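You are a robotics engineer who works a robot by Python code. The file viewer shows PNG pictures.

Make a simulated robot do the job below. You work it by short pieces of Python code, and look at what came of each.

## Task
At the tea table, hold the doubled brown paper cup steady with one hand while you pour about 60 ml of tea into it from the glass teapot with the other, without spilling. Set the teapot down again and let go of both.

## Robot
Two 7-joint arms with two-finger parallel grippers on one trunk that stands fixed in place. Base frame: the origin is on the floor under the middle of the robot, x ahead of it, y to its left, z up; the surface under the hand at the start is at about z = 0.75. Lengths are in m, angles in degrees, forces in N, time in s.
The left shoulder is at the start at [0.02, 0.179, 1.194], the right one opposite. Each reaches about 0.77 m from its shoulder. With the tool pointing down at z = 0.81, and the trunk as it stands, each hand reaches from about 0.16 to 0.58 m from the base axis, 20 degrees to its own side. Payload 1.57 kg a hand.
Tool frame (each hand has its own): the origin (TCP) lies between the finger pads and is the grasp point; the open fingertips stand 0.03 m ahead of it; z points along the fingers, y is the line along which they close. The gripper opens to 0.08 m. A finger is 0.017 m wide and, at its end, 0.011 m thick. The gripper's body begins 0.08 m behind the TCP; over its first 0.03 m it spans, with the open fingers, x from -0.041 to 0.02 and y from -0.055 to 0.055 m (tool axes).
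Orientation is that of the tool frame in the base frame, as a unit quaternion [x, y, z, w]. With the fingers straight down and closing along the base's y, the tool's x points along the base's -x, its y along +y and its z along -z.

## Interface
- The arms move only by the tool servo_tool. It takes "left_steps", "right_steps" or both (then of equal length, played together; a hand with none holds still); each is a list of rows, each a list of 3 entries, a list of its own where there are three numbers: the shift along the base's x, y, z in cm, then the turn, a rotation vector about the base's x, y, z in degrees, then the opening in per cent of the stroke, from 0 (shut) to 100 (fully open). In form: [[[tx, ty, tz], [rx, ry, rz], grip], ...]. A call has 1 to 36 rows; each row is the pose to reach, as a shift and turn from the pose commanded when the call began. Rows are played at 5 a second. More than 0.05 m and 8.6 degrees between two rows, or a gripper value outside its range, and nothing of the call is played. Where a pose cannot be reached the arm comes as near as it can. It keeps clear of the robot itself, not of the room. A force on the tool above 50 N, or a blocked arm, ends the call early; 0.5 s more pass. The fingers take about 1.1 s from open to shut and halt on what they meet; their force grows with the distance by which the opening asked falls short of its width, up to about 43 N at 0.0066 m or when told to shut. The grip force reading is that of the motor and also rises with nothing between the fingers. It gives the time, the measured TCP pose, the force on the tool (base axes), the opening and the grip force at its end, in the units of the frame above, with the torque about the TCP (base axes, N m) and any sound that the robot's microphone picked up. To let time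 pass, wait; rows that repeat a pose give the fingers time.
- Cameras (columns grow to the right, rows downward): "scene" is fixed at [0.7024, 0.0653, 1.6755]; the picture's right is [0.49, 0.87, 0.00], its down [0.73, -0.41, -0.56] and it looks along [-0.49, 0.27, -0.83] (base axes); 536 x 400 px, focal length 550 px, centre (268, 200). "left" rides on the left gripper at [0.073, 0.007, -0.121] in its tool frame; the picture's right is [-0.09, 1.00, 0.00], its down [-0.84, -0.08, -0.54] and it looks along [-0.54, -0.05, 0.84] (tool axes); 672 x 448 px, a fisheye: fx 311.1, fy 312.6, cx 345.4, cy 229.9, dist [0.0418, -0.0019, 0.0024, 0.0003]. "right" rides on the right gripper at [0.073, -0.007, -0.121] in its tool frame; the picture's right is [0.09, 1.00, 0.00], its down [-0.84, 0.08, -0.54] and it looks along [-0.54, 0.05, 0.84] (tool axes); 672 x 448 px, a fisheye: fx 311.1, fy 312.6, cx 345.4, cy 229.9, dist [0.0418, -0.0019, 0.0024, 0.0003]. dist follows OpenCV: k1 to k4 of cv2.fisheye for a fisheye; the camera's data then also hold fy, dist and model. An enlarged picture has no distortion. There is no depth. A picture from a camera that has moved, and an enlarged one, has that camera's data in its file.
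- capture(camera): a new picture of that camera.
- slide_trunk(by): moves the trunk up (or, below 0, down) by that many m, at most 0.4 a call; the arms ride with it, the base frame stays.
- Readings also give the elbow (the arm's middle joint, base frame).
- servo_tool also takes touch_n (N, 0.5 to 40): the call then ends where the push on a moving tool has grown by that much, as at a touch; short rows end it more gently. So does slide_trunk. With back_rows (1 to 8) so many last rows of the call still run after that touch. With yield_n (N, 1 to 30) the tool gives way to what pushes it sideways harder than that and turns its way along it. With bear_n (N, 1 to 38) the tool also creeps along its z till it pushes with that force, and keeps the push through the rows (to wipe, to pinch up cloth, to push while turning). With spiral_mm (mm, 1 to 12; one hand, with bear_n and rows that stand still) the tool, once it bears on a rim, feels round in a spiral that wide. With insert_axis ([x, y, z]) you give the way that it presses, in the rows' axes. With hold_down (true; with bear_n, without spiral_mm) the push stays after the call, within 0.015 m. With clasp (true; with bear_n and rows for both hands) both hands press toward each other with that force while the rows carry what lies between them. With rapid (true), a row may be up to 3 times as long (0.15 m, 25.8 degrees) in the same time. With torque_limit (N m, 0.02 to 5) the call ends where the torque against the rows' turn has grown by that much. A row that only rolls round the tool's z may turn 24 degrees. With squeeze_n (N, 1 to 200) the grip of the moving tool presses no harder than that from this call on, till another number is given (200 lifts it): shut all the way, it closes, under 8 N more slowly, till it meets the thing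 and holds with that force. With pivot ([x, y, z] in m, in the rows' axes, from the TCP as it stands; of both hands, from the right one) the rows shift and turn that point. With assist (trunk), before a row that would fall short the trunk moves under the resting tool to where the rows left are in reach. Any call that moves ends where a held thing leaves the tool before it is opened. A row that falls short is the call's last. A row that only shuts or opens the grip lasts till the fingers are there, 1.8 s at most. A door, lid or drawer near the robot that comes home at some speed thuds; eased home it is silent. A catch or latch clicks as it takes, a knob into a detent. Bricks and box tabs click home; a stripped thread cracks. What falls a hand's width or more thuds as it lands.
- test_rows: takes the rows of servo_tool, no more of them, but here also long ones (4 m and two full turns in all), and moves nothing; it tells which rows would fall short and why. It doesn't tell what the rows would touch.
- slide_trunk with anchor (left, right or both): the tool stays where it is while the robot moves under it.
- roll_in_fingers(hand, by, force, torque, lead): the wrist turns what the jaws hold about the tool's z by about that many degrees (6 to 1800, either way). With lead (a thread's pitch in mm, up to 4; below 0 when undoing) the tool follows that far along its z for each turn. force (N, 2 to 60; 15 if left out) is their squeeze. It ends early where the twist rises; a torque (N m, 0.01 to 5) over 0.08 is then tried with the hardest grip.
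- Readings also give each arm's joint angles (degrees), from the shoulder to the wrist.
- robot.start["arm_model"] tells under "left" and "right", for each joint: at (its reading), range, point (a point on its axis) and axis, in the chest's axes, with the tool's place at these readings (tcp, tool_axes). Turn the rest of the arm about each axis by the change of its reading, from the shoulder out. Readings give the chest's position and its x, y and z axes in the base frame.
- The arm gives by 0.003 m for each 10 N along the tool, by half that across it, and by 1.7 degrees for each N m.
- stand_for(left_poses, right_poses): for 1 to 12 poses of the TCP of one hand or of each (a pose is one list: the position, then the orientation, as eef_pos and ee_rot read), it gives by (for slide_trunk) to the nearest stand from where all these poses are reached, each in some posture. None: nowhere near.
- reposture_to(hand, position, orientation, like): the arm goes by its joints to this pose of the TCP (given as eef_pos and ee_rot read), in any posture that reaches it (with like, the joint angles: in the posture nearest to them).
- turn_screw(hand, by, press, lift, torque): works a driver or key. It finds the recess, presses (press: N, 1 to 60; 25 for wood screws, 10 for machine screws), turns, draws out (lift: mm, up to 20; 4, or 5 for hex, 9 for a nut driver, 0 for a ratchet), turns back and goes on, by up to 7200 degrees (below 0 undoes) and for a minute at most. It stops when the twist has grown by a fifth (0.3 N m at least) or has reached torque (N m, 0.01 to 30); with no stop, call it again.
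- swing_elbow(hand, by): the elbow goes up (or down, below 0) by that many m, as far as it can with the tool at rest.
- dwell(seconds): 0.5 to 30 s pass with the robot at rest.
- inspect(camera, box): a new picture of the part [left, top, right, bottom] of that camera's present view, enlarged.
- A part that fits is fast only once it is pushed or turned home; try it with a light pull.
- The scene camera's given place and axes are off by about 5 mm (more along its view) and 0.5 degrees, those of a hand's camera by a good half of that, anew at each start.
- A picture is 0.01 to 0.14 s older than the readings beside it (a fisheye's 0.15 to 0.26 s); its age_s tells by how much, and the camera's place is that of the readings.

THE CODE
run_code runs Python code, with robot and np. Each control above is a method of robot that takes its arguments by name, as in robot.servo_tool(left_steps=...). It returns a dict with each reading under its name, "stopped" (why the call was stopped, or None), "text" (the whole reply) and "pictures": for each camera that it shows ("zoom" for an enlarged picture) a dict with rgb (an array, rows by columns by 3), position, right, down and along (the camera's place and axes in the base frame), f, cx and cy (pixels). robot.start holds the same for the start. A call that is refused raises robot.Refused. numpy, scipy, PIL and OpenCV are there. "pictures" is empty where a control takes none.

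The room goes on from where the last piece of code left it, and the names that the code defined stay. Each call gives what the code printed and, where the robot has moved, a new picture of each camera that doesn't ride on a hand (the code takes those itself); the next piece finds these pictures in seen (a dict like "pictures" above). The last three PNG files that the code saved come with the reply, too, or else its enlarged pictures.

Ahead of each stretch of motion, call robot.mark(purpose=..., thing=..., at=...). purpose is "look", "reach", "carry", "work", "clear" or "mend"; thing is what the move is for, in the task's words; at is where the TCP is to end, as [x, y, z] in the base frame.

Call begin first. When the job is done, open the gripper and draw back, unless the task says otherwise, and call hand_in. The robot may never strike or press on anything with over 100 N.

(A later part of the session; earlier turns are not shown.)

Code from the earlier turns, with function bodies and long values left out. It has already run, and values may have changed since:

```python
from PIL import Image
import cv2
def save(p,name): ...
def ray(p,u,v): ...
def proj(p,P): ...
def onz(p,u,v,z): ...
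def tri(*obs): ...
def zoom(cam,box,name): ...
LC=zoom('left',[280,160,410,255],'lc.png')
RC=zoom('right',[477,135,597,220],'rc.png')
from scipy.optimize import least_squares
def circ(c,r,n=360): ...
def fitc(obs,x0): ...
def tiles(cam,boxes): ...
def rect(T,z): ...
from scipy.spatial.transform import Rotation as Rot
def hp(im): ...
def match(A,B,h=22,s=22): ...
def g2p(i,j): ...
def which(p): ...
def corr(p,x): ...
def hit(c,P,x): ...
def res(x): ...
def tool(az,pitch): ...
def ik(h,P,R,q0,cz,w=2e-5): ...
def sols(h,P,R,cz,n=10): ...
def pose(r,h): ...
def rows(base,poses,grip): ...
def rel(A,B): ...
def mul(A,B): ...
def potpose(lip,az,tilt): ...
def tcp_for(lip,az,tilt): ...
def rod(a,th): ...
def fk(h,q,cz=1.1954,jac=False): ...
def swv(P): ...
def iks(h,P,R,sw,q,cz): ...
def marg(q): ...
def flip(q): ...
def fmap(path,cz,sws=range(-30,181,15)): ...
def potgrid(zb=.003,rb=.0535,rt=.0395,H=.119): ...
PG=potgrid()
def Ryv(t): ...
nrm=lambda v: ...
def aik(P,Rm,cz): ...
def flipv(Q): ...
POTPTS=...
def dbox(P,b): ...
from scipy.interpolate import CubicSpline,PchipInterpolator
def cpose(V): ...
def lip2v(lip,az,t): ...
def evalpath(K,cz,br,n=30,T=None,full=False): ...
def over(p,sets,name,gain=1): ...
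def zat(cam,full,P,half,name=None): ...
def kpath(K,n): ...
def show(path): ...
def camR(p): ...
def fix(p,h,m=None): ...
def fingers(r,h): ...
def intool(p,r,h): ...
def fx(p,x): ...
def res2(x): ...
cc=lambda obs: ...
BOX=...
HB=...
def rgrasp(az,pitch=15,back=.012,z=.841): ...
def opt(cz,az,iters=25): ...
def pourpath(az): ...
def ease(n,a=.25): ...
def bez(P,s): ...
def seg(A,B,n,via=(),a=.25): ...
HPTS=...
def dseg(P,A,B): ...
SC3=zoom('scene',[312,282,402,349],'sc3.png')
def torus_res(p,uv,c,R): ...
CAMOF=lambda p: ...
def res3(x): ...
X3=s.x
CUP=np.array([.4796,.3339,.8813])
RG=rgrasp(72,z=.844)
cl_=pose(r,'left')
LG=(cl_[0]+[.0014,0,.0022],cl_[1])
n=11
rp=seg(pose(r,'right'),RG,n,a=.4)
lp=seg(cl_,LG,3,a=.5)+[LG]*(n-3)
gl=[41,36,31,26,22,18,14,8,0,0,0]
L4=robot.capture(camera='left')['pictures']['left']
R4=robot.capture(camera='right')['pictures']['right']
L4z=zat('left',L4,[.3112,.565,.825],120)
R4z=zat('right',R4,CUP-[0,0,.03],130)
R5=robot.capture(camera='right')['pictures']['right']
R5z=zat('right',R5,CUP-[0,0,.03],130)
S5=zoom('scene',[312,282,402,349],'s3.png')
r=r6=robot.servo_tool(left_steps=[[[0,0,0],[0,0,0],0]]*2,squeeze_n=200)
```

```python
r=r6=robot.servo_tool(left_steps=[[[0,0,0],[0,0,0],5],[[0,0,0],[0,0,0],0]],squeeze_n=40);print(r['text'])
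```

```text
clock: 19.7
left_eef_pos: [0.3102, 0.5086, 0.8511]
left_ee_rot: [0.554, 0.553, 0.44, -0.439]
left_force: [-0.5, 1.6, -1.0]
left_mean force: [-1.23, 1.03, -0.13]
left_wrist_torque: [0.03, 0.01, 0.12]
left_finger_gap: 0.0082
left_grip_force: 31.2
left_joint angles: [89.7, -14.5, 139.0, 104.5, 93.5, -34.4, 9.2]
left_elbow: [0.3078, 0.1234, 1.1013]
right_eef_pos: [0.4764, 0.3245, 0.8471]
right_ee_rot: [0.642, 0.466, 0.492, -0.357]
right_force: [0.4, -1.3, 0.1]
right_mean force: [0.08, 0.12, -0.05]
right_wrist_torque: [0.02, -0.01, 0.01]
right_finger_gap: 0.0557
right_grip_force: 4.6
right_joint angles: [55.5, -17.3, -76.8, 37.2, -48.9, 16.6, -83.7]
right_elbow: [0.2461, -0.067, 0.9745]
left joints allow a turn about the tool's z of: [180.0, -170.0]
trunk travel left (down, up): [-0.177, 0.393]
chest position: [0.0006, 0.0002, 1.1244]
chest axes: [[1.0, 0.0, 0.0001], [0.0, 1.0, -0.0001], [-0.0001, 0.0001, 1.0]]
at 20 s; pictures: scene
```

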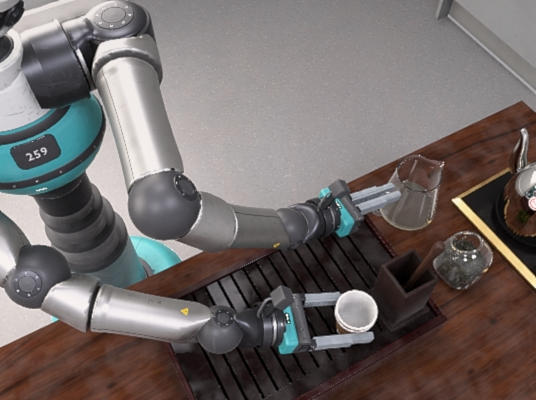

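```python
POT0=(np.array([.3116,.5854,.7515]),Rot.from_euler('z',90,degrees=True));LIP=np.array([.057,0,.1145])
G=pose(r,'left');TinP=rel(POT0,G)
LBOX=[225,55,465,295]
Lref=robot.inspect(camera='left',box=LBOX)['pictures']['zoom'];save(Lref,'lref.png')
KC=np.array([[.3116,.5854,.872,90,0],[.326,.557,.902,67,17],[.345,.487,.935,45,32],[.360,.413,.955,19,41],lip2v([.468,.334,.935],-5,52)])
def pourpath(az): return [tcp_for([.468,.334,.915],az,60),tcp_for([.469,.334,.903],az,70),tcp_for([.469,.334,.9],az,80),tcp_for([.469,.334,.9],az,86)]
path=kpath(KC,13)+pourpath(-5)
Pr,Rr=pose(r,'right');PinT=rel(G,POT0)
for T in path:
    p,R=mul(T,PinT);PP=p+R.apply(POTPTS);HH=T[0]+T[1].apply(HPTS)
    print(T[0],np.array([min(dbox(Q_,b_).min() for b_ in BOX.values()) for Q_ in(PP,HH)]+[min(dbox(Rr.inv().apply(Q_-Pr),b_).min() for b_ in HB) for Q_ in(PP,HH)]))
t=robot.test_rows(left_steps=rows(G,path+path[-2::-1]+[G],0))['text'];print(t)
assert t.startswith('every')
robot.mark(purpose='carry',thing='glass teapot',at=path[12][0].tolist())
CMD=path[0]
r=r7=robot.servo_tool(left_steps=rows(G,seg(G,CMD,9,a=.5),0));print(r['text'])
L7=robot.inspect(camera='left',box=LBOX)['pictures']['zoom'];save(L7,'l7.png')
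S7=zoom('scene',[345,115,475,212],'s7.png')
```

```text
[0.3102 0.5086 0.9216] [0.0429 0.0732 0.1994 0.0361]
[0.3049 0.5094 0.9389] [0.0396 0.0863 0.1888 0.0858]
[0.302  0.5072 0.9557] [0.0361 0.1006 0.1758 0.1344]
[0.3017 0.5033 0.9719] [0.0342 0.1133 0.1616 0.1611]
[0.3046 0.4939 0.9885] [0.0366 0.1098 0.1445 0.1736]
[0.3103 0.4779 1.0046] [0.0481 0.1091 0.1248 0.1737]
[0.3165 0.4605 1.0178] [0.0575 0.1062 0.1082 0.1725]
[0.3218 0.4434 1.0287] [0.052  0.1058 0.097  0.1725]
[0.3275 0.425  1.038 ] [0.0438 0.1114 0.089  0.1524]
[0.3355 0.406  1.0428] [0.0326 0.1184 0.0813 0.133 ]
[0.3465 0.3865 1.0427] [0.0337 0.114  0.0659 0.111 ]
[0.3596 0.3658 1.0391] [0.0299 0.0991 0.0489 0.0872]
[0.3744 0.3436 1.0313] [0.0319 0.0879 0.0261 0.0621]
[0.3886 0.3424 1.0234] [0.0253 0.0779 0.0256 0.0504]
[0.4096 0.3406 1.0236] [0.0207 0.0661 0.0253 0.0416]
[0.4314 0.3387 1.0292] [0.0212 0.057  0.032  0.0411]
[0.445  0.3375 1.0324] [0.0222 0.0534 0.0347 0.0436]
every row is in reach
clock: 21.7
left_eef_pos: [0.3112, 0.5069, 0.923]
left_ee_rot: [0.554, 0.554, 0.44, -0.439]
left_force: [-0.1, 0.2, -3.7]
left_wrist_torque: [-0.31, -0.01, -0.02]
left_finger_gap: 0.0082
left_grip_force: 31.8
left_joint angles: [100.5, -18.2, 136.1, 114.1, 89.1, -30.2, 7.4]
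left_elbow: [0.2998, 0.1107, 1.1566]
right_eef_pos: [0.4763, 0.3245, 0.8466]
right_ee_rot: [0.642, 0.467, 0.492, -0.357]
right_force: [-0.3, -0.6, 1.7]
right_wrist_torque: [-0.04, 0.01, 0.02]
right_finger_gap: 0.0557
right_grip_force: 5.0
right_joint angles: [55.4, -17.6, -76.1, 36.4, -48.8, 17.1, -84.5]
right_elbow: [0.243, -0.0651, 0.977]
left joints allow a turn about the tool's z of: [180.0, -160.0]
trunk travel left (down, up): [-0.177, 0.393]
chest position: [0.0005, 0.0006, 1.1248]
chest axes: [[1.0, 0.0, -0.0001], [0.0, 1.0, -0.0002], [0.0001, 0.0002, 1.0]]
s7.png (400, 536, 3) {'position': array([0.7024, 0.0653, 1.6755]), 'right': array([0.4871, 0.8733, 0.    ]), 'down': array([ 0.7261, -0.405 , -0.5556]), 'along': array([-0.4852,  0.2707, -0.8314]), 'f': 2265.6, 'cx': -317.5, 'cy': 350.5, 'age_s': 0.093}
at 22 s; pictures: scene, lref.png, l7.png, s7.png
```

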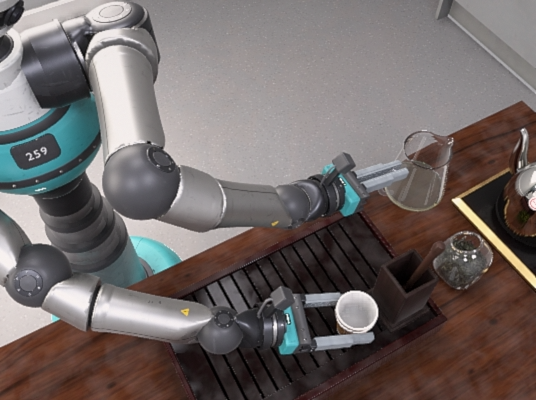

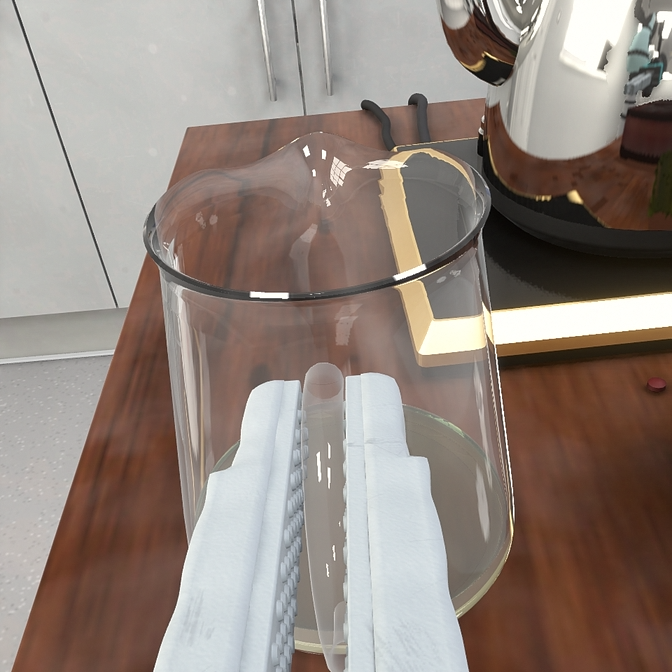

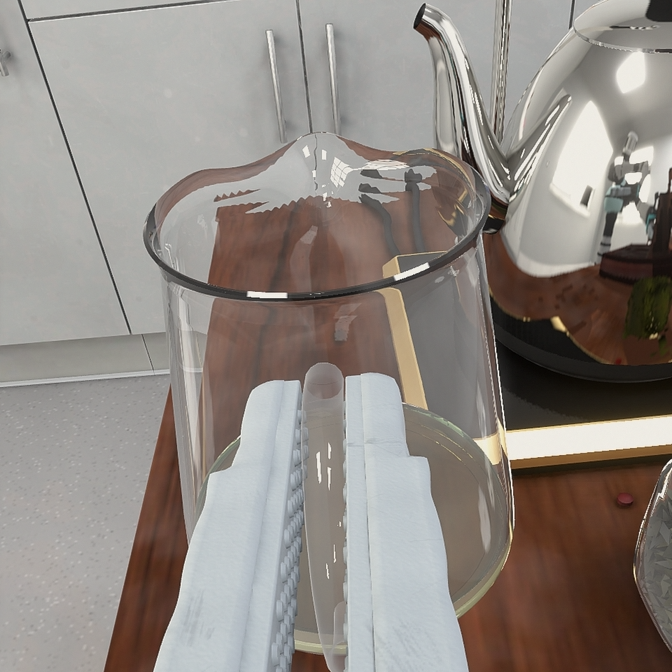

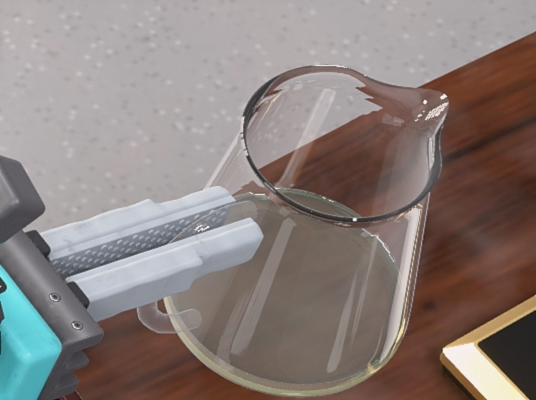

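```python
def kp(K,ss):
    V=PchipInterpolator(np.linspace(0,1,len(K)),K)(ss);p,R=cpose(V)
    return [mul((p[i],R[i]),TinP) for i in range(len(ss))]
KC[-1]=lip2v([.468,.334,.935],-5,51)
path=kp(KC,ease(30,.3));lr=rows(CMD,path,0)
t=robot.test_rows(left_steps=lr+rows(CMD,pourpath(-5),0))['text'];print(t)
assert t.startswith('every')
robot.mark(purpose='carry',thing='glass teapot',at=path[-1][0].tolist())
r=r8=robot.servo_tool(left_steps=lr);print(r['text']);CMD=path[-1]
def state(r):
    p,R=mul(pose(r,'left'),PinT);print('lip',p+R.apply(LIP),'az,tilt,roll',R.as_euler('ZYX',degrees=True));return p,R
def look():
    global Lz,Rz,Sz
    Lz=robot.inspect(camera='left',box=LBOX)['pictures']['zoom'];save(Lz,'l.png')
    Rz=robot.inspect(camera='right',box=[150,0,450,300])['pictures']['zoom'];save(Rz,'r.png')
    Sz=robot.inspect(camera='scene',box=[280,200,480,350])['pictures']['zoom'];save(Sz,'s.png')
state(r);look()
```

```text
every row is in reach
clock: 28.1
left_eef_pos: [0.3754, 0.3439, 1.0289]
left_ee_rot: [0.974, -0.043, 0.223, 0.01]
left_force: [-0.9, 0.5, -3.4]
left_wrist_torque: [0.02, 0.04, 0.02]
left_finger_gap: 0.0082
left_grip_force: 31.0
left_joint angles: [148.6, -11.1, 129.7, 120.3, -107.9, -50.9, 84.6]
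left_elbow: [0.186, 0.1429, 1.362]
right_eef_pos: [0.4764, 0.3245, 0.8466]
right_ee_rot: [0.643, 0.466, 0.492, -0.357]
right_force: [-0.1, 0.5, 1.0]
right_wrist_torque: [0.03, 0.03, 0.04]
right_finger_gap: 0.0557
right_grip_force: 5.1
right_joint angles: [55.5, -17.6, -76.3, 36.6, -48.9, 17.0, -84.2]
right_elbow: [0.2498, -0.0644, 0.9764]
left joints allow a turn about the tool's z of: [280.0, -90.0]
trunk travel left (down, up): [-0.177, 0.393]
chest position: [0.0006, 0.0006, 1.1243]
chest axes: [[1.0, 0.0, -0.0002], [0.0, 1.0, -0.0002], [0.0002, 0.0002, 1.0]]
lip [0.4705 0.3343 0.9341] az,tilt,roll [-4.8997 51.1094  0.1267]
at 28 s; pictures: scene, l.png, r.png, s.png
```

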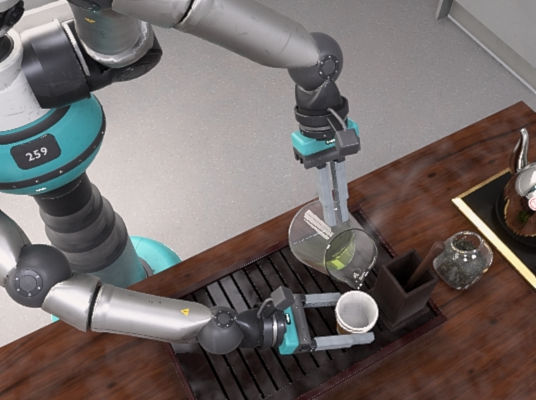

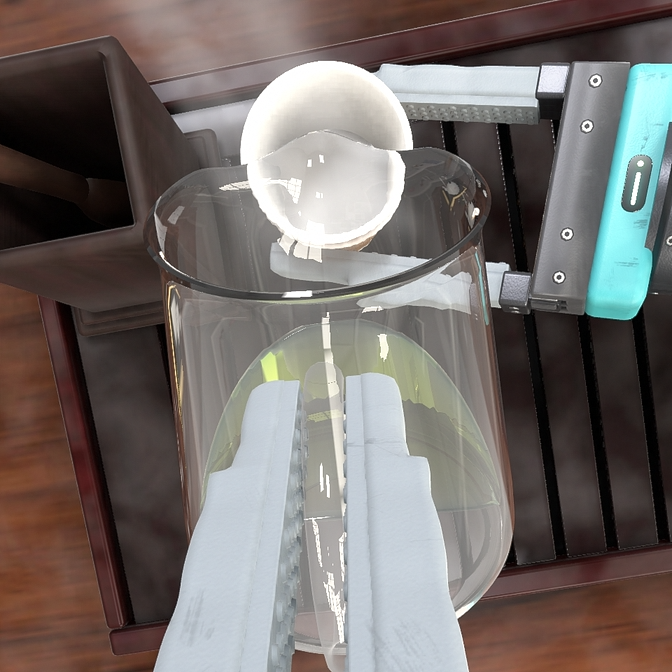

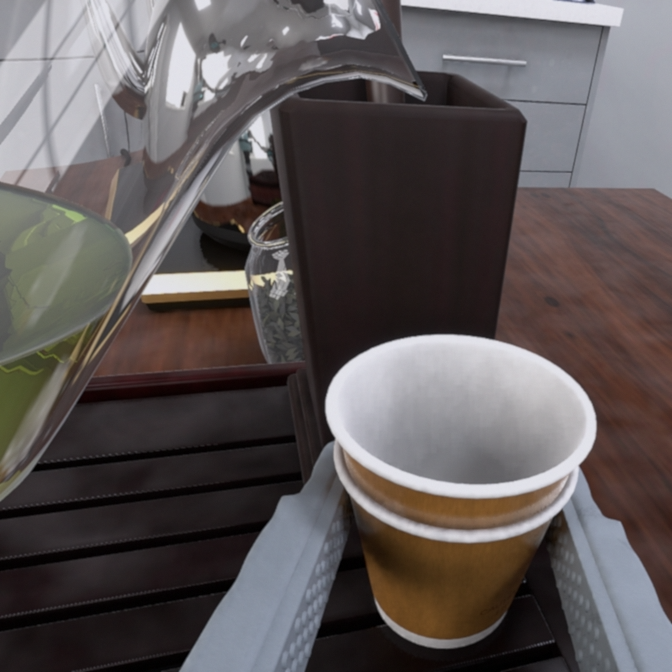

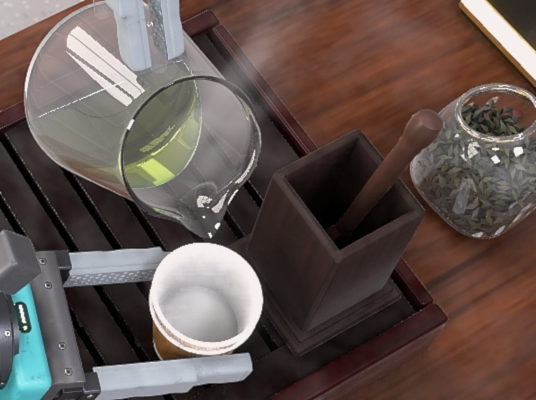

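```python
L8,R8,S8=fix(Lz,'left'),fix(Rz,'right'),fix(Sz,'scene')
p,R=state(r)
print('tip',tri((L8,322,131),(R8,427,97),(S8,209,238)))
def onpot(c,u,v):
    o,d=ray(c,u,v);o=R.inv().apply(o-p);d=R.inv().apply(d);return o-d*o[1]/d[1]
for uv in[(427,100),(400,87),(365,78),(330,80),(295,93),(260,118),(225,158),(200,196),(165,254),(130,313),(90,378),(40,458)]:print(uv,onpot(R8,*uv))
print('liquid front',tri((L8,335,321),(R8,131,258),(S8,170,184)),p+R.apply(onpot(R8,131,258)))
# level from the edge of the tea on the conical wall
for zl in np.arange(.895,.912,.002):
    o=[]
    for c,uvs in((R8,[(0,183),(60,199),(110,222),(131,258),(105,312),(50,345),(0,365)]),(L8,[(335,321),(270,345),(230,400),(400,335),(460,410),(497,500)]),(S8,[(130,188),(170,181),(198,145),(200,100)])):
        for u,v in uvs:
            q=R.inv().apply(onz(c,u,v,zl)-p);o.append((q[2],np.hypot(*q[:2])))
    o=np.array(o);k=np.polyfit(o[:,0],o[:,1],1);print(round(zl,3),k,np.std(np.polyval(k,o[:,0])-o[:,1]).round(5),((p+R.apply(PG))[:,2]<zl).sum()/1000)
print('cup',fitc([(L8,[(241,150),(327,61),(413,145),(265,88),(390,86)]),(R8,[(325,405),(450,335),(597,425),(490,497),(370,355),(550,365),(380,468),(570,468)]),(S8,[(149,290),(205,242),(263,298),(165,256),(248,260)])],[.48,.334,.88,.032]))
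```

```text
lip [0.4705 0.3343 0.9341] az,tilt,roll [-4.8997 51.1094  0.1267]
tip (array([0.469 , 0.3331, 0.936 ]), [np.float64(0.0017723616419830122), np.float64(0.0010338236444687211), np.float64(0.0010239860627404942)])
(427, 100) [0.0554 0.     0.1155]
(400, 87) [0.0519 0.     0.1131]
(365, 78) [0.0481 0.     0.1096]
(330, 80) [0.0454 0.     0.1054]
(295, 93) [0.0436 0.     0.1003]
(260, 118) [0.0426 0.     0.0942]
(225, 158) [0.0428 0.     0.0864]
(200, 196) [0.0438 0.     0.0793]
(165, 254) [0.0457 0.     0.068 ]
(130, 313) [ 0.0479 -0.      0.0551]
(90, 378) [0.0506 0.     0.0386]
(40, 458) [0.0544 0.     0.0144]
liquid front (array([0.4199, 0.3409, 0.9111]), [np.float64(0.00481941009333961), np.float64(0.0018970939933826306), np.float64(0.0031562477861869966)]) [0.4221 0.3386 0.9131]
0.895 [-0.4898  0.076 ] 0.01587 44.315
0.897 [-0.4317  0.0728] 0.01407 52.098
0.899 [-0.3771  0.0697] 0.01221 60.546
0.901 [-0.3263  0.0665] 0.01031 69.768
0.903 [-0.2797  0.0634] 0.00838 79.62
0.905 [-0.2372  0.0604] 0.00646 90.302
0.907 [-0.1983  0.0575] 0.0046 101.559
0.909 [-0.1627  0.0547] 0.00298 113.599
0.911 [-0.1293  0.052 ] 0.00223 126.32
cup (array([0.4802, 0.3327, 0.8828, 0.031 ]), np.float64(0.0012503619570491632))
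at 28 s; pictures: none, as the robot has not moved
```

```python
PROF=np.array([[.0554,.1155],[.0519,.1131],[.0481,.1096],[.0454,.1054],[.0436,.1003],[.0426,.0942],[.0428,.0864],[.0438,.0793],[.0457,.068],[.0479,.0551],[.0506,.0386],[.0544,.0144]])
INN=PROF-[.0018,0];INN[:4]+=[[.001,.0015],[.0008,.0013],[.0005,.001],[.0002,.0005]]
g=np.arange(-.056,.0561,.001);z=np.arange(.0035,.119,.001);X,Y,Z=np.meshgrid(g,g,z,indexing='ij')
rr_=np.interp(Z,[.003,.007,.0144,.0386,.068,.0864,.1,.119],[.051,.0535,.0526,.0488,.0439,.041,.0395,.039]);k=np.hypot(X,Y)<rr_;PG=np.c_[X[k],Y[k],Z[k]]
print('now',[((p+R.apply(PG))[:,2]<zl).sum()/1000 for zl in(.910,.911,.912)])
def keep(t):
    up=np.array([-np.sin(np.radians(t)),0,np.cos(np.radians(t))]);h=INN@up[[0,2]];H=PG@up
    return (H<h[0]).sum()/1000,(H<h.max()).sum()/1000
for t in range(58,88,2):print(t,keep(t))
for t,zl in((58,.915),(62,.905),(66,.9),(70,.897),(75,.895),(80,.893)):
    p,R=potpose([.470,.334,zl],-5,t);PP=p+R.apply(np.r_[POTPTS,np.c_[PROF[:,0],0*PROF[:,0],PROF[:,1]]]);T=mul((p,R),TinP);HH=T[0]+T[1].apply(HPTS)
    print(t,zl,np.array([dbox(PP,BOX['holder']).min(),dbox(PP,BOX['tray']).min(),np.linalg.norm(PP[:,None]-circ(CUP,.031)[None],axis=2).min()]+[dbox(Rr.inv().apply(PP-Pr),b_).min() for b_ in HB]))
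```

```text
now [np.float64(115.728), np.float64(121.932), np.float64(128.36)]
58 (np.float64(239.12), np.float64(268.823))
60 (np.float64(212.638), np.float64(245.816))
62 (np.float64(187.444), np.float64(223.522))
64 (np.float64(163.653), np.float64(202.342))
66 (np.float64(141.495), np.float64(181.949))
68 (np.float64(120.524), np.float64(162.693))
70 (np.float64(100.904), np.float64(144.281))
72 (np.float64(83.159), np.float64(128.005))
74 (np.float64(66.611), np.float64(112.552))
76 (np.float64(51.237), np.float64(98.027))
78 (np.float64(38.287), np.float64(84.024))
80 (np.float64(26.771), np.float64(70.917))
82 (np.float64(16.858), np.float64(59.277))
84 (np.float64(9.15), np.float64(48.934))
86 (np.float64(3.603), np.float64(39.103))
58 0.915 [0.0242 0.0489 0.0273 0.0683 0.0326 0.0228 0.0378 0.0547]
62 0.905 [0.0203 0.0459 0.0213 0.0606 0.0282 0.0206 0.0394 0.0542]
66 0.9 [0.0193 0.0482 0.0198 0.0571 0.0281 0.0202 0.0401 0.0538]
70 0.897 [0.019  0.0527 0.0196 0.0551 0.0295 0.0211 0.0397 0.0534]
75 0.895 [0.0191 0.0603 0.0205 0.0539 0.0324 0.0236 0.0396 0.0533]
80 0.893 [0.0193 0.068  0.0211 0.0528 0.0352 0.0263 0.0387 0.0537]
at 28 s; pictures: none, as the robot has not moved
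```

```python
def lipat(t):
    return np.array([np.interp(t,[51,64],[.468,.4705]),.334,float(PchipInterpolator([51,58,64,70,76,90],[.935,.913,.901,.896,.894,.893])(t))])
def ppose(t): return tcp_for(lipat(t),-5,t)
s_=np.arange(1,21)/20;ts=PchipInterpolator([0,.1,.3,.55,1],[51,52,59,66,72])(s_)
path=[ppose(t) for t in ts]
robot.mark(purpose='work',thing='pour tea from the glass teapot into the paper cup',at=ppose(79)[0].tolist())
r=r9=robot.servo_tool(left_steps=rows(CMD,path,0));print(r['text']);CMD=path[-1]
state(r);look()
```

```text
clock: 32.4
left_eef_pos: [0.4176, 0.3413, 1.0175]
left_ee_rot: [0.998, -0.044, 0.042, 0.001]
left_force: [-0.2, -0.4, -3.6]
left_wrist_torque: [-0.01, -0.11, -0.02]
left_finger_gap: 0.0082
left_grip_force: 31.7
left_joint angles: [130.9, -14.1, 125.0, 93.1, -126.4, -68.3, 114.4]
left_elbow: [0.2497, 0.1313, 1.301]
right_eef_pos: [0.4765, 0.3243, 0.8466]
right_ee_rot: [0.643, 0.466, 0.492, -0.357]
right_force: [-0.4, -0.4, 0.4]
right_wrist_torque: [0.01, -0.03, -0.02]
right_finger_gap: 0.0557
right_grip_force: 5.3
right_joint angles: [55.5, -17.5, -76.3, 36.6, -48.9, 17.0, -84.2]
right_elbow: [0.2498, -0.0644, 0.9764]
left joints allow a turn about the tool's z of: [300.0, -60.0]
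trunk travel left (down, up): [-0.177, 0.393]
chest position: [0.0003, -0.0, 1.124]
chest axes: [[1.0, 0.0, -0.0002], [0.0, 1.0, -0.0001], [0.0002, 0.0001, 1.0]]
lip [0.4726 0.3355 0.8948] az,tilt,roll [-4.3731 72.0852  0.6822]
at 33 s; pictures: scene, l.png, r.png, s.png
```

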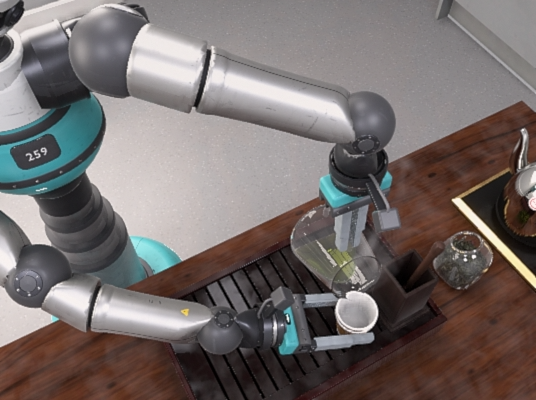

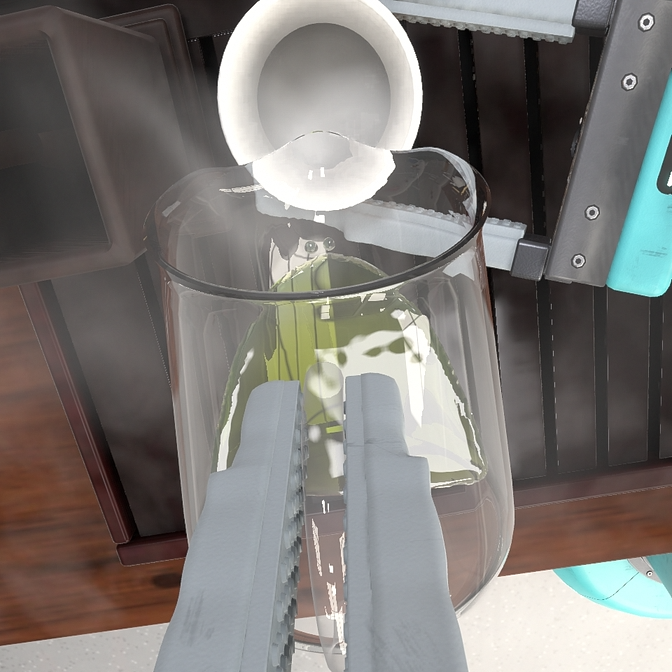

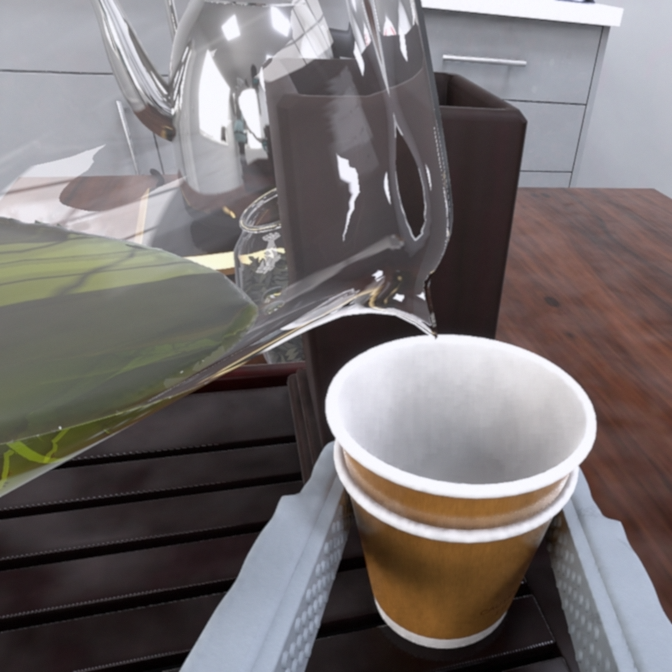

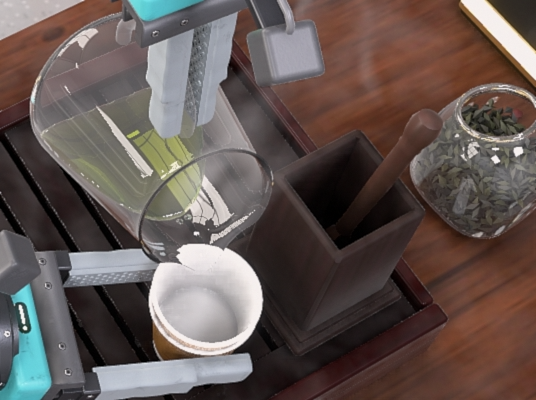

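```python
ts=72+7*ease(14,.2);path=[ppose(t) for t in ts]
r=r10=robot.servo_tool(left_steps=rows(CMD,path,0));print(r['clock'],r['stopped'],r['left_force'],r['right_force']);CMD=path[-1]
state(r);look()
```

```text
36.4 None [0.1, -0.8, -3.1] [0.3, 0.4, 0.5]
lip [0.4724 0.3337 0.8934] az,tilt,roll [-4.4525 78.9664  0.7103]
at 37 s; pictures: scene, l.png, r.png, s.png
```

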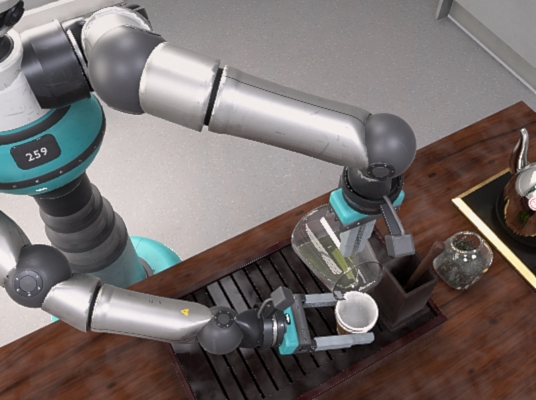

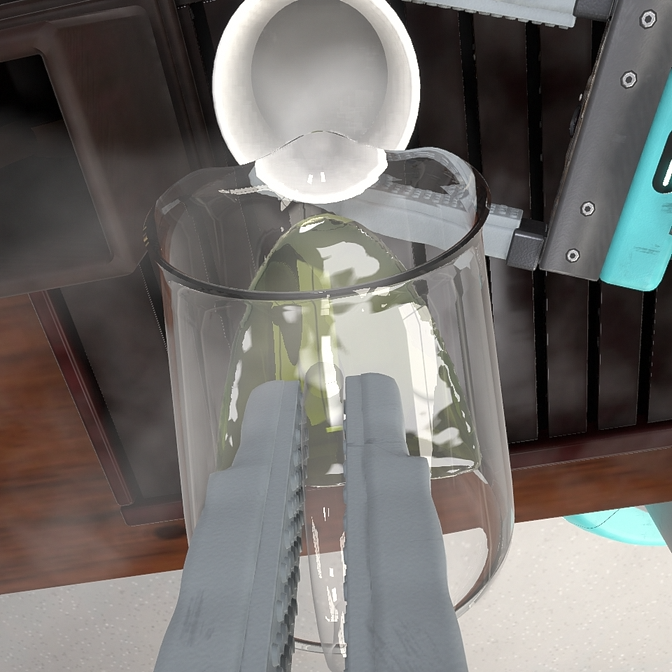

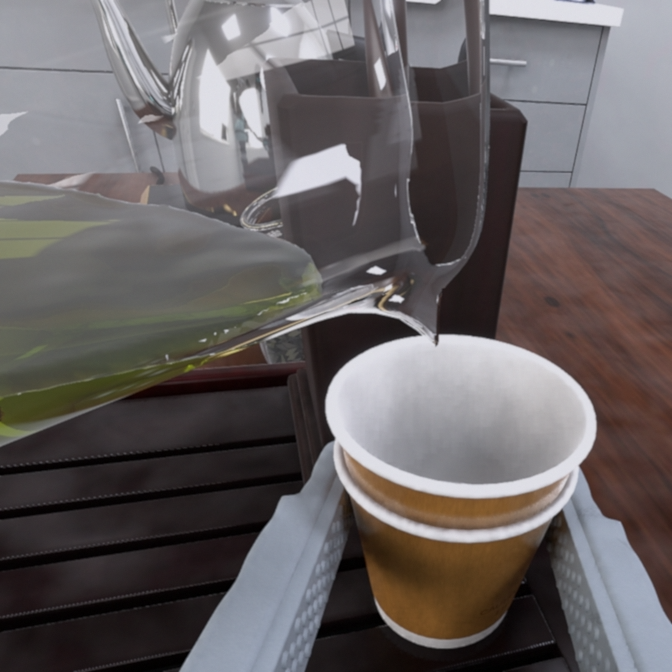

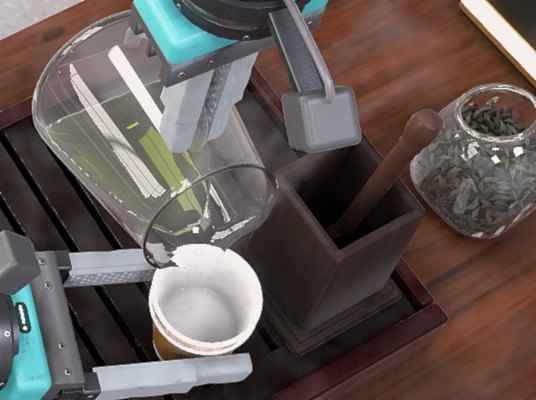

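```python
L10,R10,S10=fix(Lz,'left'),fix(Rz,'right'),fix(Sz,'scene')
A1=robot.inspect(camera='right',box=[40,20,360,280])['pictures']['zoom'];save(A1,'a1.png')
A2=robot.inspect(camera='right',box=[250,85,360,175])['pictures']['zoom'];save(A2,'a2.png')
A3=robot.inspect(camera='scene',box=[270,200,410,305])['pictures']['zoom'];save(A3,'a3.png')
p,R=state(r)
for zl in np.arange(.896,.914,.002):
    o=[]
    for c,uvs in((R10,[(0,182),(100,195),(200,218),(280,243),(200,340),(100,372),(0,395)]),(L10,[(260,270),(228,380),(400,265),(455,370)]),(S10,[(100,180),(150,220),(203,170)])):
        for u,v in uvs:
            q=R.inv().apply(onz(c,u,v,zl)-p);o.append((q[2],np.hypot(*q[:2])))
    o=np.array(o);k=np.polyfit(o[:,0],o[:,1],1);print(round(zl,3),k,np.std(np.polyval(k,o[:,0])-o[:,1]).round(5),((p+R.apply(PG))[:,2]<zl).sum()/1000)
print(onpot(R10,322,283),p+R.apply(onpot(R10,322,283)),(p+R.apply(np.c_[INN[:,0],0*INN[:,0],INN[:,1]]))[:,2])
```

```text
lip [0.4724 0.3337 0.8934] az,tilt,roll [-4.4525 78.9664  0.7103]
0.896 [-0.4358  0.0858] 0.01859 31.534
0.898 [-0.4094  0.0821] 0.01638 39.25
0.9 [-0.3826  0.0784] 0.01412 47.942
0.902 [-0.3552  0.0746] 0.0118 57.591
0.904 [-0.3271  0.0708] 0.00943 68.235
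0.906 [-0.298  0.067] 0.00703 79.929
0.908 [-0.2676  0.0631] 0.00466 92.658
0.91 [-0.2353  0.0592] 0.00257 106.554
0.912 [-0.2006  0.0551] 0.00214 121.672
0.914 [-0.1626  0.0509] 0.00394 137.93
[0.0377 0.     0.0977] [0.4522 0.3355 0.9092] [0.8963 0.8994 0.9027 0.9047 0.9056 0.9054 0.9037 0.9014 0.8974 0.8928 0.8869 0.8786]
at 37 s; pictures: a1.png, a2.png, a3.png
```

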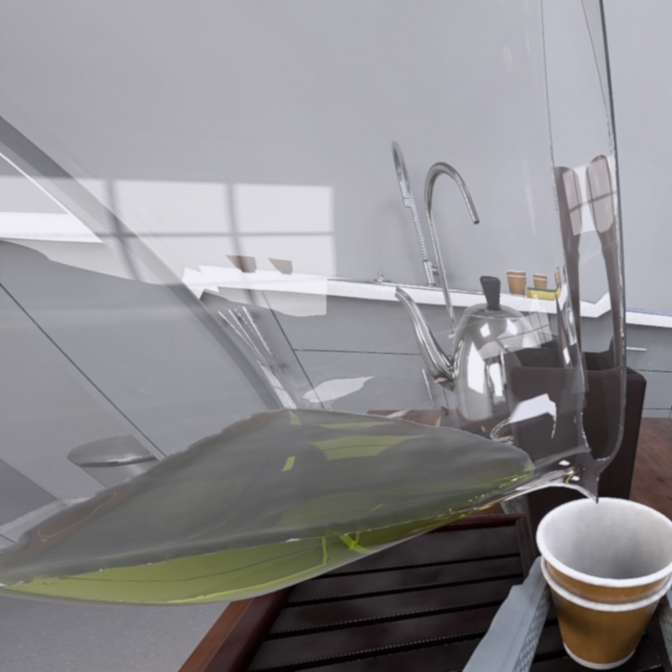

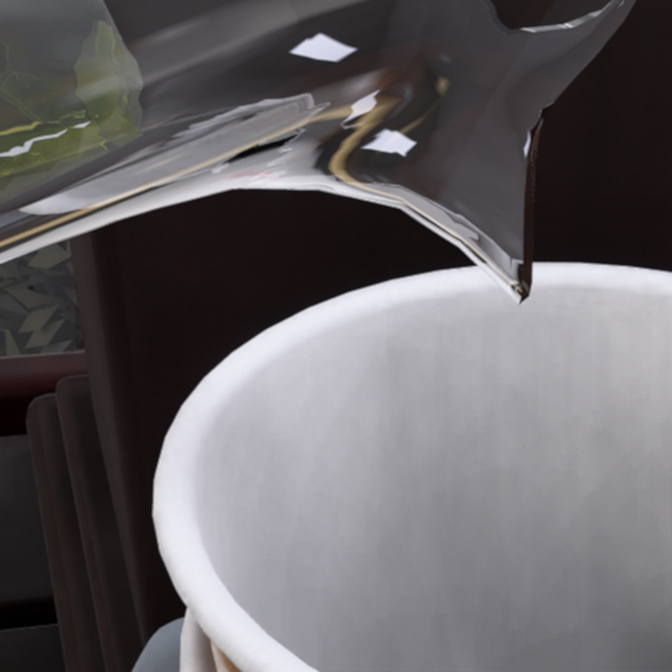

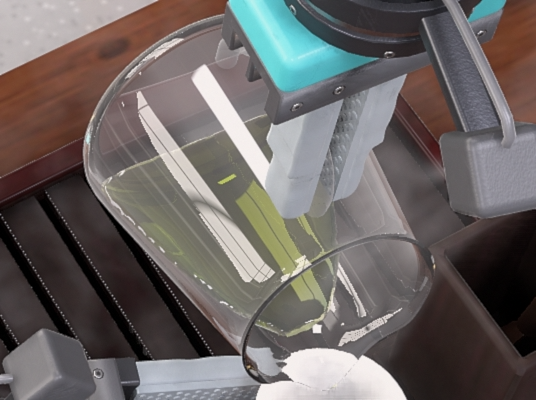

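```python
ts=79+3.5*ease(9,.2);path=[ppose(t) for t in ts]
r=r11=robot.servo_tool(left_steps=rows(CMD,path,0));print(r['clock'],r['stopped'],r['left_force'],r['right_force']);CMD=path[-1]
state(r);look()
```

```text
38.7 None [0.4, -1.1, -3.0] [0.3, 0.3, 0.0]
lip [0.4716 0.3341 0.8932] az,tilt,roll [-6.0418 82.5115 -1.0155]
at 40 s; pictures: scene, l.png, r.png, s.png
```

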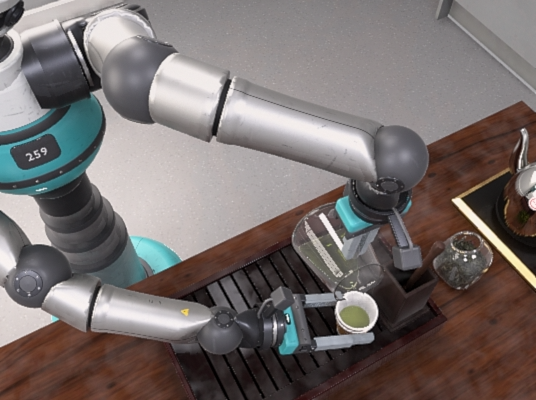

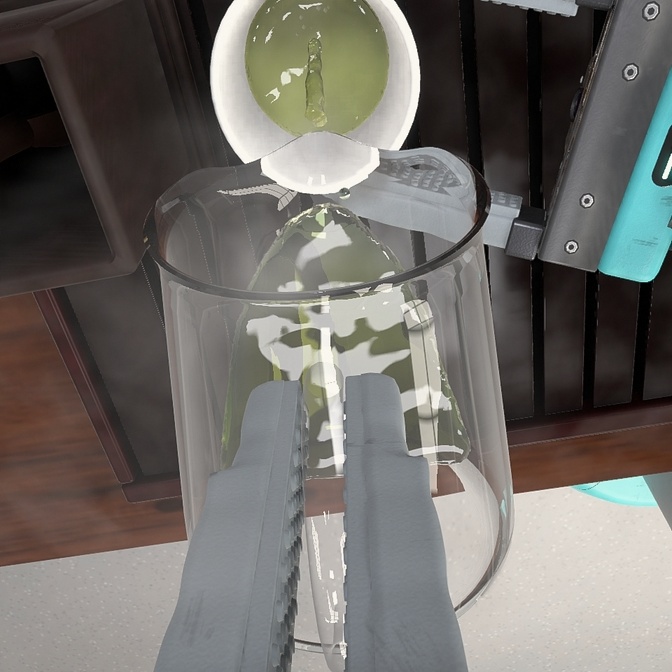

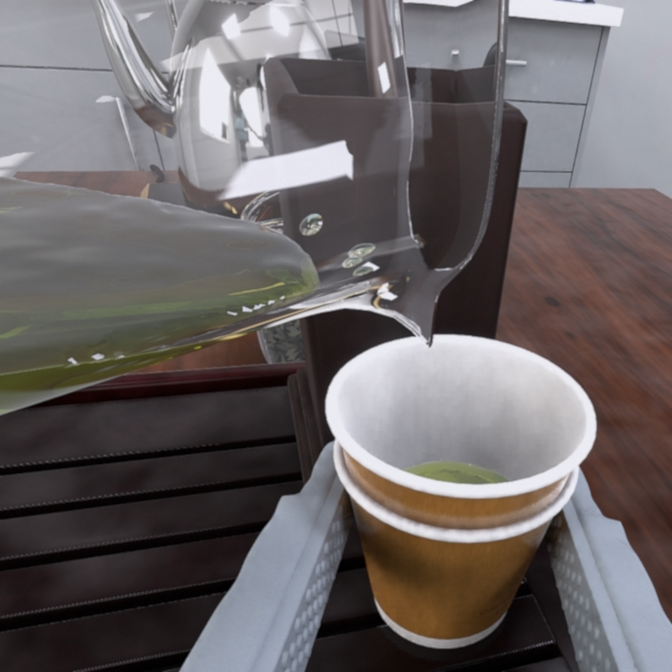

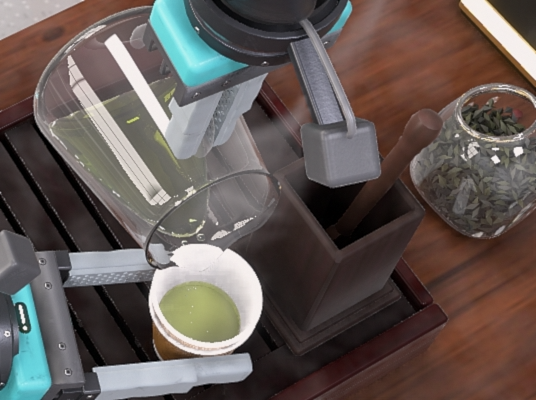

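```python
def cuplook():
    global CS,CR,CL
    CS=robot.inspect(camera='scene',box=[312,282,402,349])['pictures']['zoom'];save(CS,'cs.png')
    CR=robot.inspect(camera='right',box=[283,130,427,274])['pictures']['zoom'];save(CR,'cr.png')
    CL=robot.inspect(camera='left',box=[283,10,393,120])['pictures']['zoom'];save(CL,'cl.png')
    CS,CR,CL=fix(CS,'scene'),fix(CR,'right'),fix(CL,'left')
cuplook()
```

```text
at 40 s; pictures: cs.png, cr.png, cl.png
```

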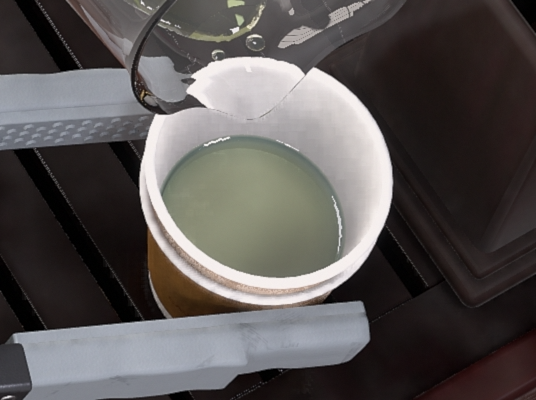

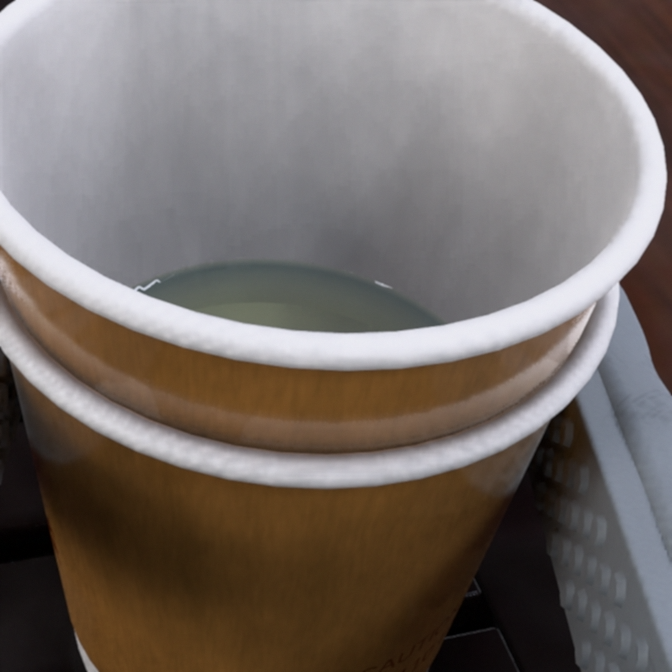

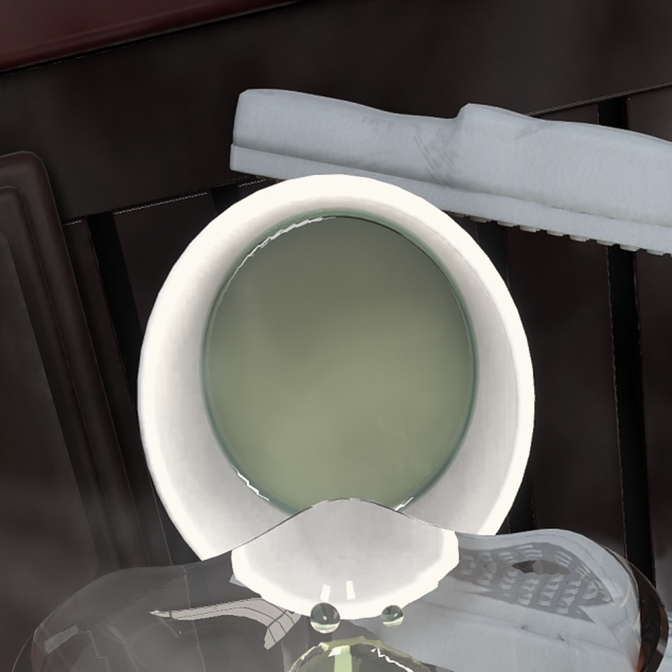

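```python
def anchor(c,uv,z=.8805):
    s=least_squares(lambda x:torus_res(c,uv,np.r_[x[:2],z],x[2])-.0015,[.48,.334,.030],x_scale=.001);return s.x
def levels(obs):
    out=[]
    for c,rim,edge in obs:
        a=anchor(c,rim);print(' anchor',a);out.append((c,a,edge))
    def f(x): return [np.linalg.norm(onz(c,u,v,x[0])[:2]-a[:2])-x[1] for c,a,e in out for u,v in e]
    s=least_squares(f,[.84,.025],x_scale=.001);print(' z,r',s.x,np.std(s.fun));return s.x,out
fl,_=levels([(fix(S5,'scene'),[(139,165),(165,92),(255,51),(340,80),(391,175),(365,245),(275,286),(185,250)],[(163,190),(195,158),(240,149),(290,161),(325,195),(337,235)]),
(L10,[(212,85),(420,85),(235,155),(400,152),(243,0),(390,0)],[(251,70),(270,118),(387,75),(365,120),(270,20),(370,20)])])
RIMS=[(141,165),(340,85),(394,180),(365,250),(275,290),(185,254),(158,110)]
RIMR=[(530,0),(620,68),(667,180),(630,268),(520,340),(340,369),(160,338),(40,275)]
lv,out=levels([(CS,RIMS,[(163,185),(190,150),(240,135),(295,149),(332,185),(344,228)]),
(CR,RIMR,[(135,287),(190,267),(260,260),(330,268),(390,287),(440,320)]),
(CL,[(137,395),(165,283),(245,198),(335,174),(430,201),(505,285),(535,405),(500,522),(170,520)],[(201,365),(230,268),(335,207),(430,248),(479,370),(450,465),(240,480)])])
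vol=lambda f,l:np.pi*(l[0]-f[0])/3*(f[1]**2+f[1]*l[1]+l[1]**2)*1e6
print(vol(fl,lv))
for c,a,e in out:
    rw=lambda z:np.interp(z,[fl[0]-.01,.8805],[fl[1]-.01*(.0287-fl[1])/(.8805-fl[0]),.0287])
    z=least_squares(lambda x:[np.linalg.norm(onz(c,u,v,x[0])[:2]-a[:2])-rw(x[0]) for u,v in e],[.84]).x[0];print(z,vol(fl,(z,rw(z))))
L11,R11,S11=fix(Lz,'left'),fix(Rz,'right'),fix(Sz,'scene');p,R=state(r)
for zl in np.arange(.908,.918,.001):
    o=[]
    for c,uvs in((R11,[(0,176),(100,191),(200,210),(270,229),(200,330),(100,357),(0,376)]),(L11,[(255,270),(229,380),(400,270),(450,370)]),(S11,[(100,180),(150,220),(203,170)])):
        for u,v in uvs:
            q=R.inv().apply(onz(c,u,v,zl)-p);o.append((q[2],np.hypot(*q[:2])))
    o=np.array(o);k=np.polyfit(o[:,0],o[:,1],1);print(round(zl,3),k,np.std(np.polyval(k,o[:,0])-o[:,1]).round(5),((p+R.apply(PG))[:,2]<zl).sum()/1000)
for t in(79,80,82.5,85,86,87,88,89,90):
    up=np.array([-np.sin(np.radians(t)),0,np.cos(np.radians(t))]);h=(INN@up[[0,2]]).max();print(t,[((PG@up)<h+d).sum()/1000 for d in(.004,.005,.006,.0065)])
```

```text
anchor [0.4797 0.3333 0.0306]
 anchor [0.4813 0.3319 0.03  ]
 z,r [0.8366 0.0236] 0.0008736623246441001
 anchor [0.481  0.333  0.0305]
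 anchor [0.482  0.3352 0.0299]
 anchor [0.4808 0.3334 0.0301]
 z,r [0.8437 0.0252] 0.0002350709969551046
13.355908878327167
0.8457463395826229 16.8273261886504
0.8442522144253342 13.989854067509574
0.8468466278575388 18.9424909915064
lip [0.4716 0.3341 0.8932] az,tilt,roll [-6.0418 82.5115 -1.0155]
0.908 [-0.2806  0.066 ] 0.00618 64.482
0.909 [-0.2667  0.0641] 0.00494 70.463
0.91 [-0.2526  0.0622] 0.00373 76.798
0.911 [-0.2382  0.0603] 0.0026 83.491
0.912 [-0.2233  0.0583] 0.00174 90.532
0.913 [-0.2079  0.0564] 0.00166 97.922
0.914 [-0.1918  0.0545] 0.00241 105.589
0.915 [-0.175   0.0525] 0.00349 113.505
0.916 [-0.1574  0.0505] 0.00465 121.644
0.917 [-0.1387  0.0485] 0.00582 130.0
0.918 [-0.1189  0.0464] 0.00696 138.534
79 [np.float64(103.58), np.float64(110.845), np.float64(118.398), np.float64(122.47)]
80 [np.float64(96.402), np.float64(103.628), np.float64(111.279), np.float64(114.795)]
82.5 [np.float64(80.832), np.float64(87.676), np.float64(95.107), np.float64(98.782)]
85 [np.float64(66.702), np.float64(73.382), np.float64(80.398), np.float64(83.993)]
86 [np.float64(61.341), np.float64(67.925), np.float64(74.837), np.float64(78.408)]
87 [np.float64(56.014), np.float64(62.494), np.float64(69.312), np.float64(72.939)]
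88 [np.float64(51.117), np.float64(57.489), np.float64(64.191), np.float64(67.506)]
89 [np.float64(46.153), np.float64(52.407), np.float64(58.999), np.float64(62.534)]
90 [np.float64(43.285), np.float64(49.513), np.float64(56.075), np.float64(56.075)]
at 40 s; pictures: none, as the robot has not moved
```

```python
def topview(c,z,half=.04,n=480,cen=(.480,.3335)):
    g=np.linspace(-half,half,n);X,Y=np.meshgrid(g+cen[0],g+cen[1],indexing='ij')
    uv=proj(c,np.c_[X.ravel(),Y.ravel(),np.full(X.size,z)]).astype('float32')
    return cv2.remap(np.asarray(c['rgb']).astype('uint8'),uv[:,0].reshape(X.shape),uv[:,1].reshape(X.shape),cv2.INTER_CUBIC)
EMP={'SC3':fx(SC3,X3),'LC':fx(LC,X3),'RC':fx(RC,X3),'L10':L10,'L8':L8,'R5':fix(R5z,'right')}
ims=[]
for k,c in EMP.items():
    im=topview(c,.8805,n=400);g_=cv2.GaussianBlur(im.mean(2).astype('float32'),(0,0),1.2)
    e=np.clip(g_*.6+6*(g_-cv2.GaussianBlur(g_,(0,0),8))+20,0,255).astype('uint8');cv2.putText(e,k,(5,15),0,.5,255);ims.append(e)
Image.fromarray(np.vstack([np.hstack(ims[:3]),np.hstack(ims[3:])])).save('floor.png')
```

```text
at 40 s; pictures: floor.png
```

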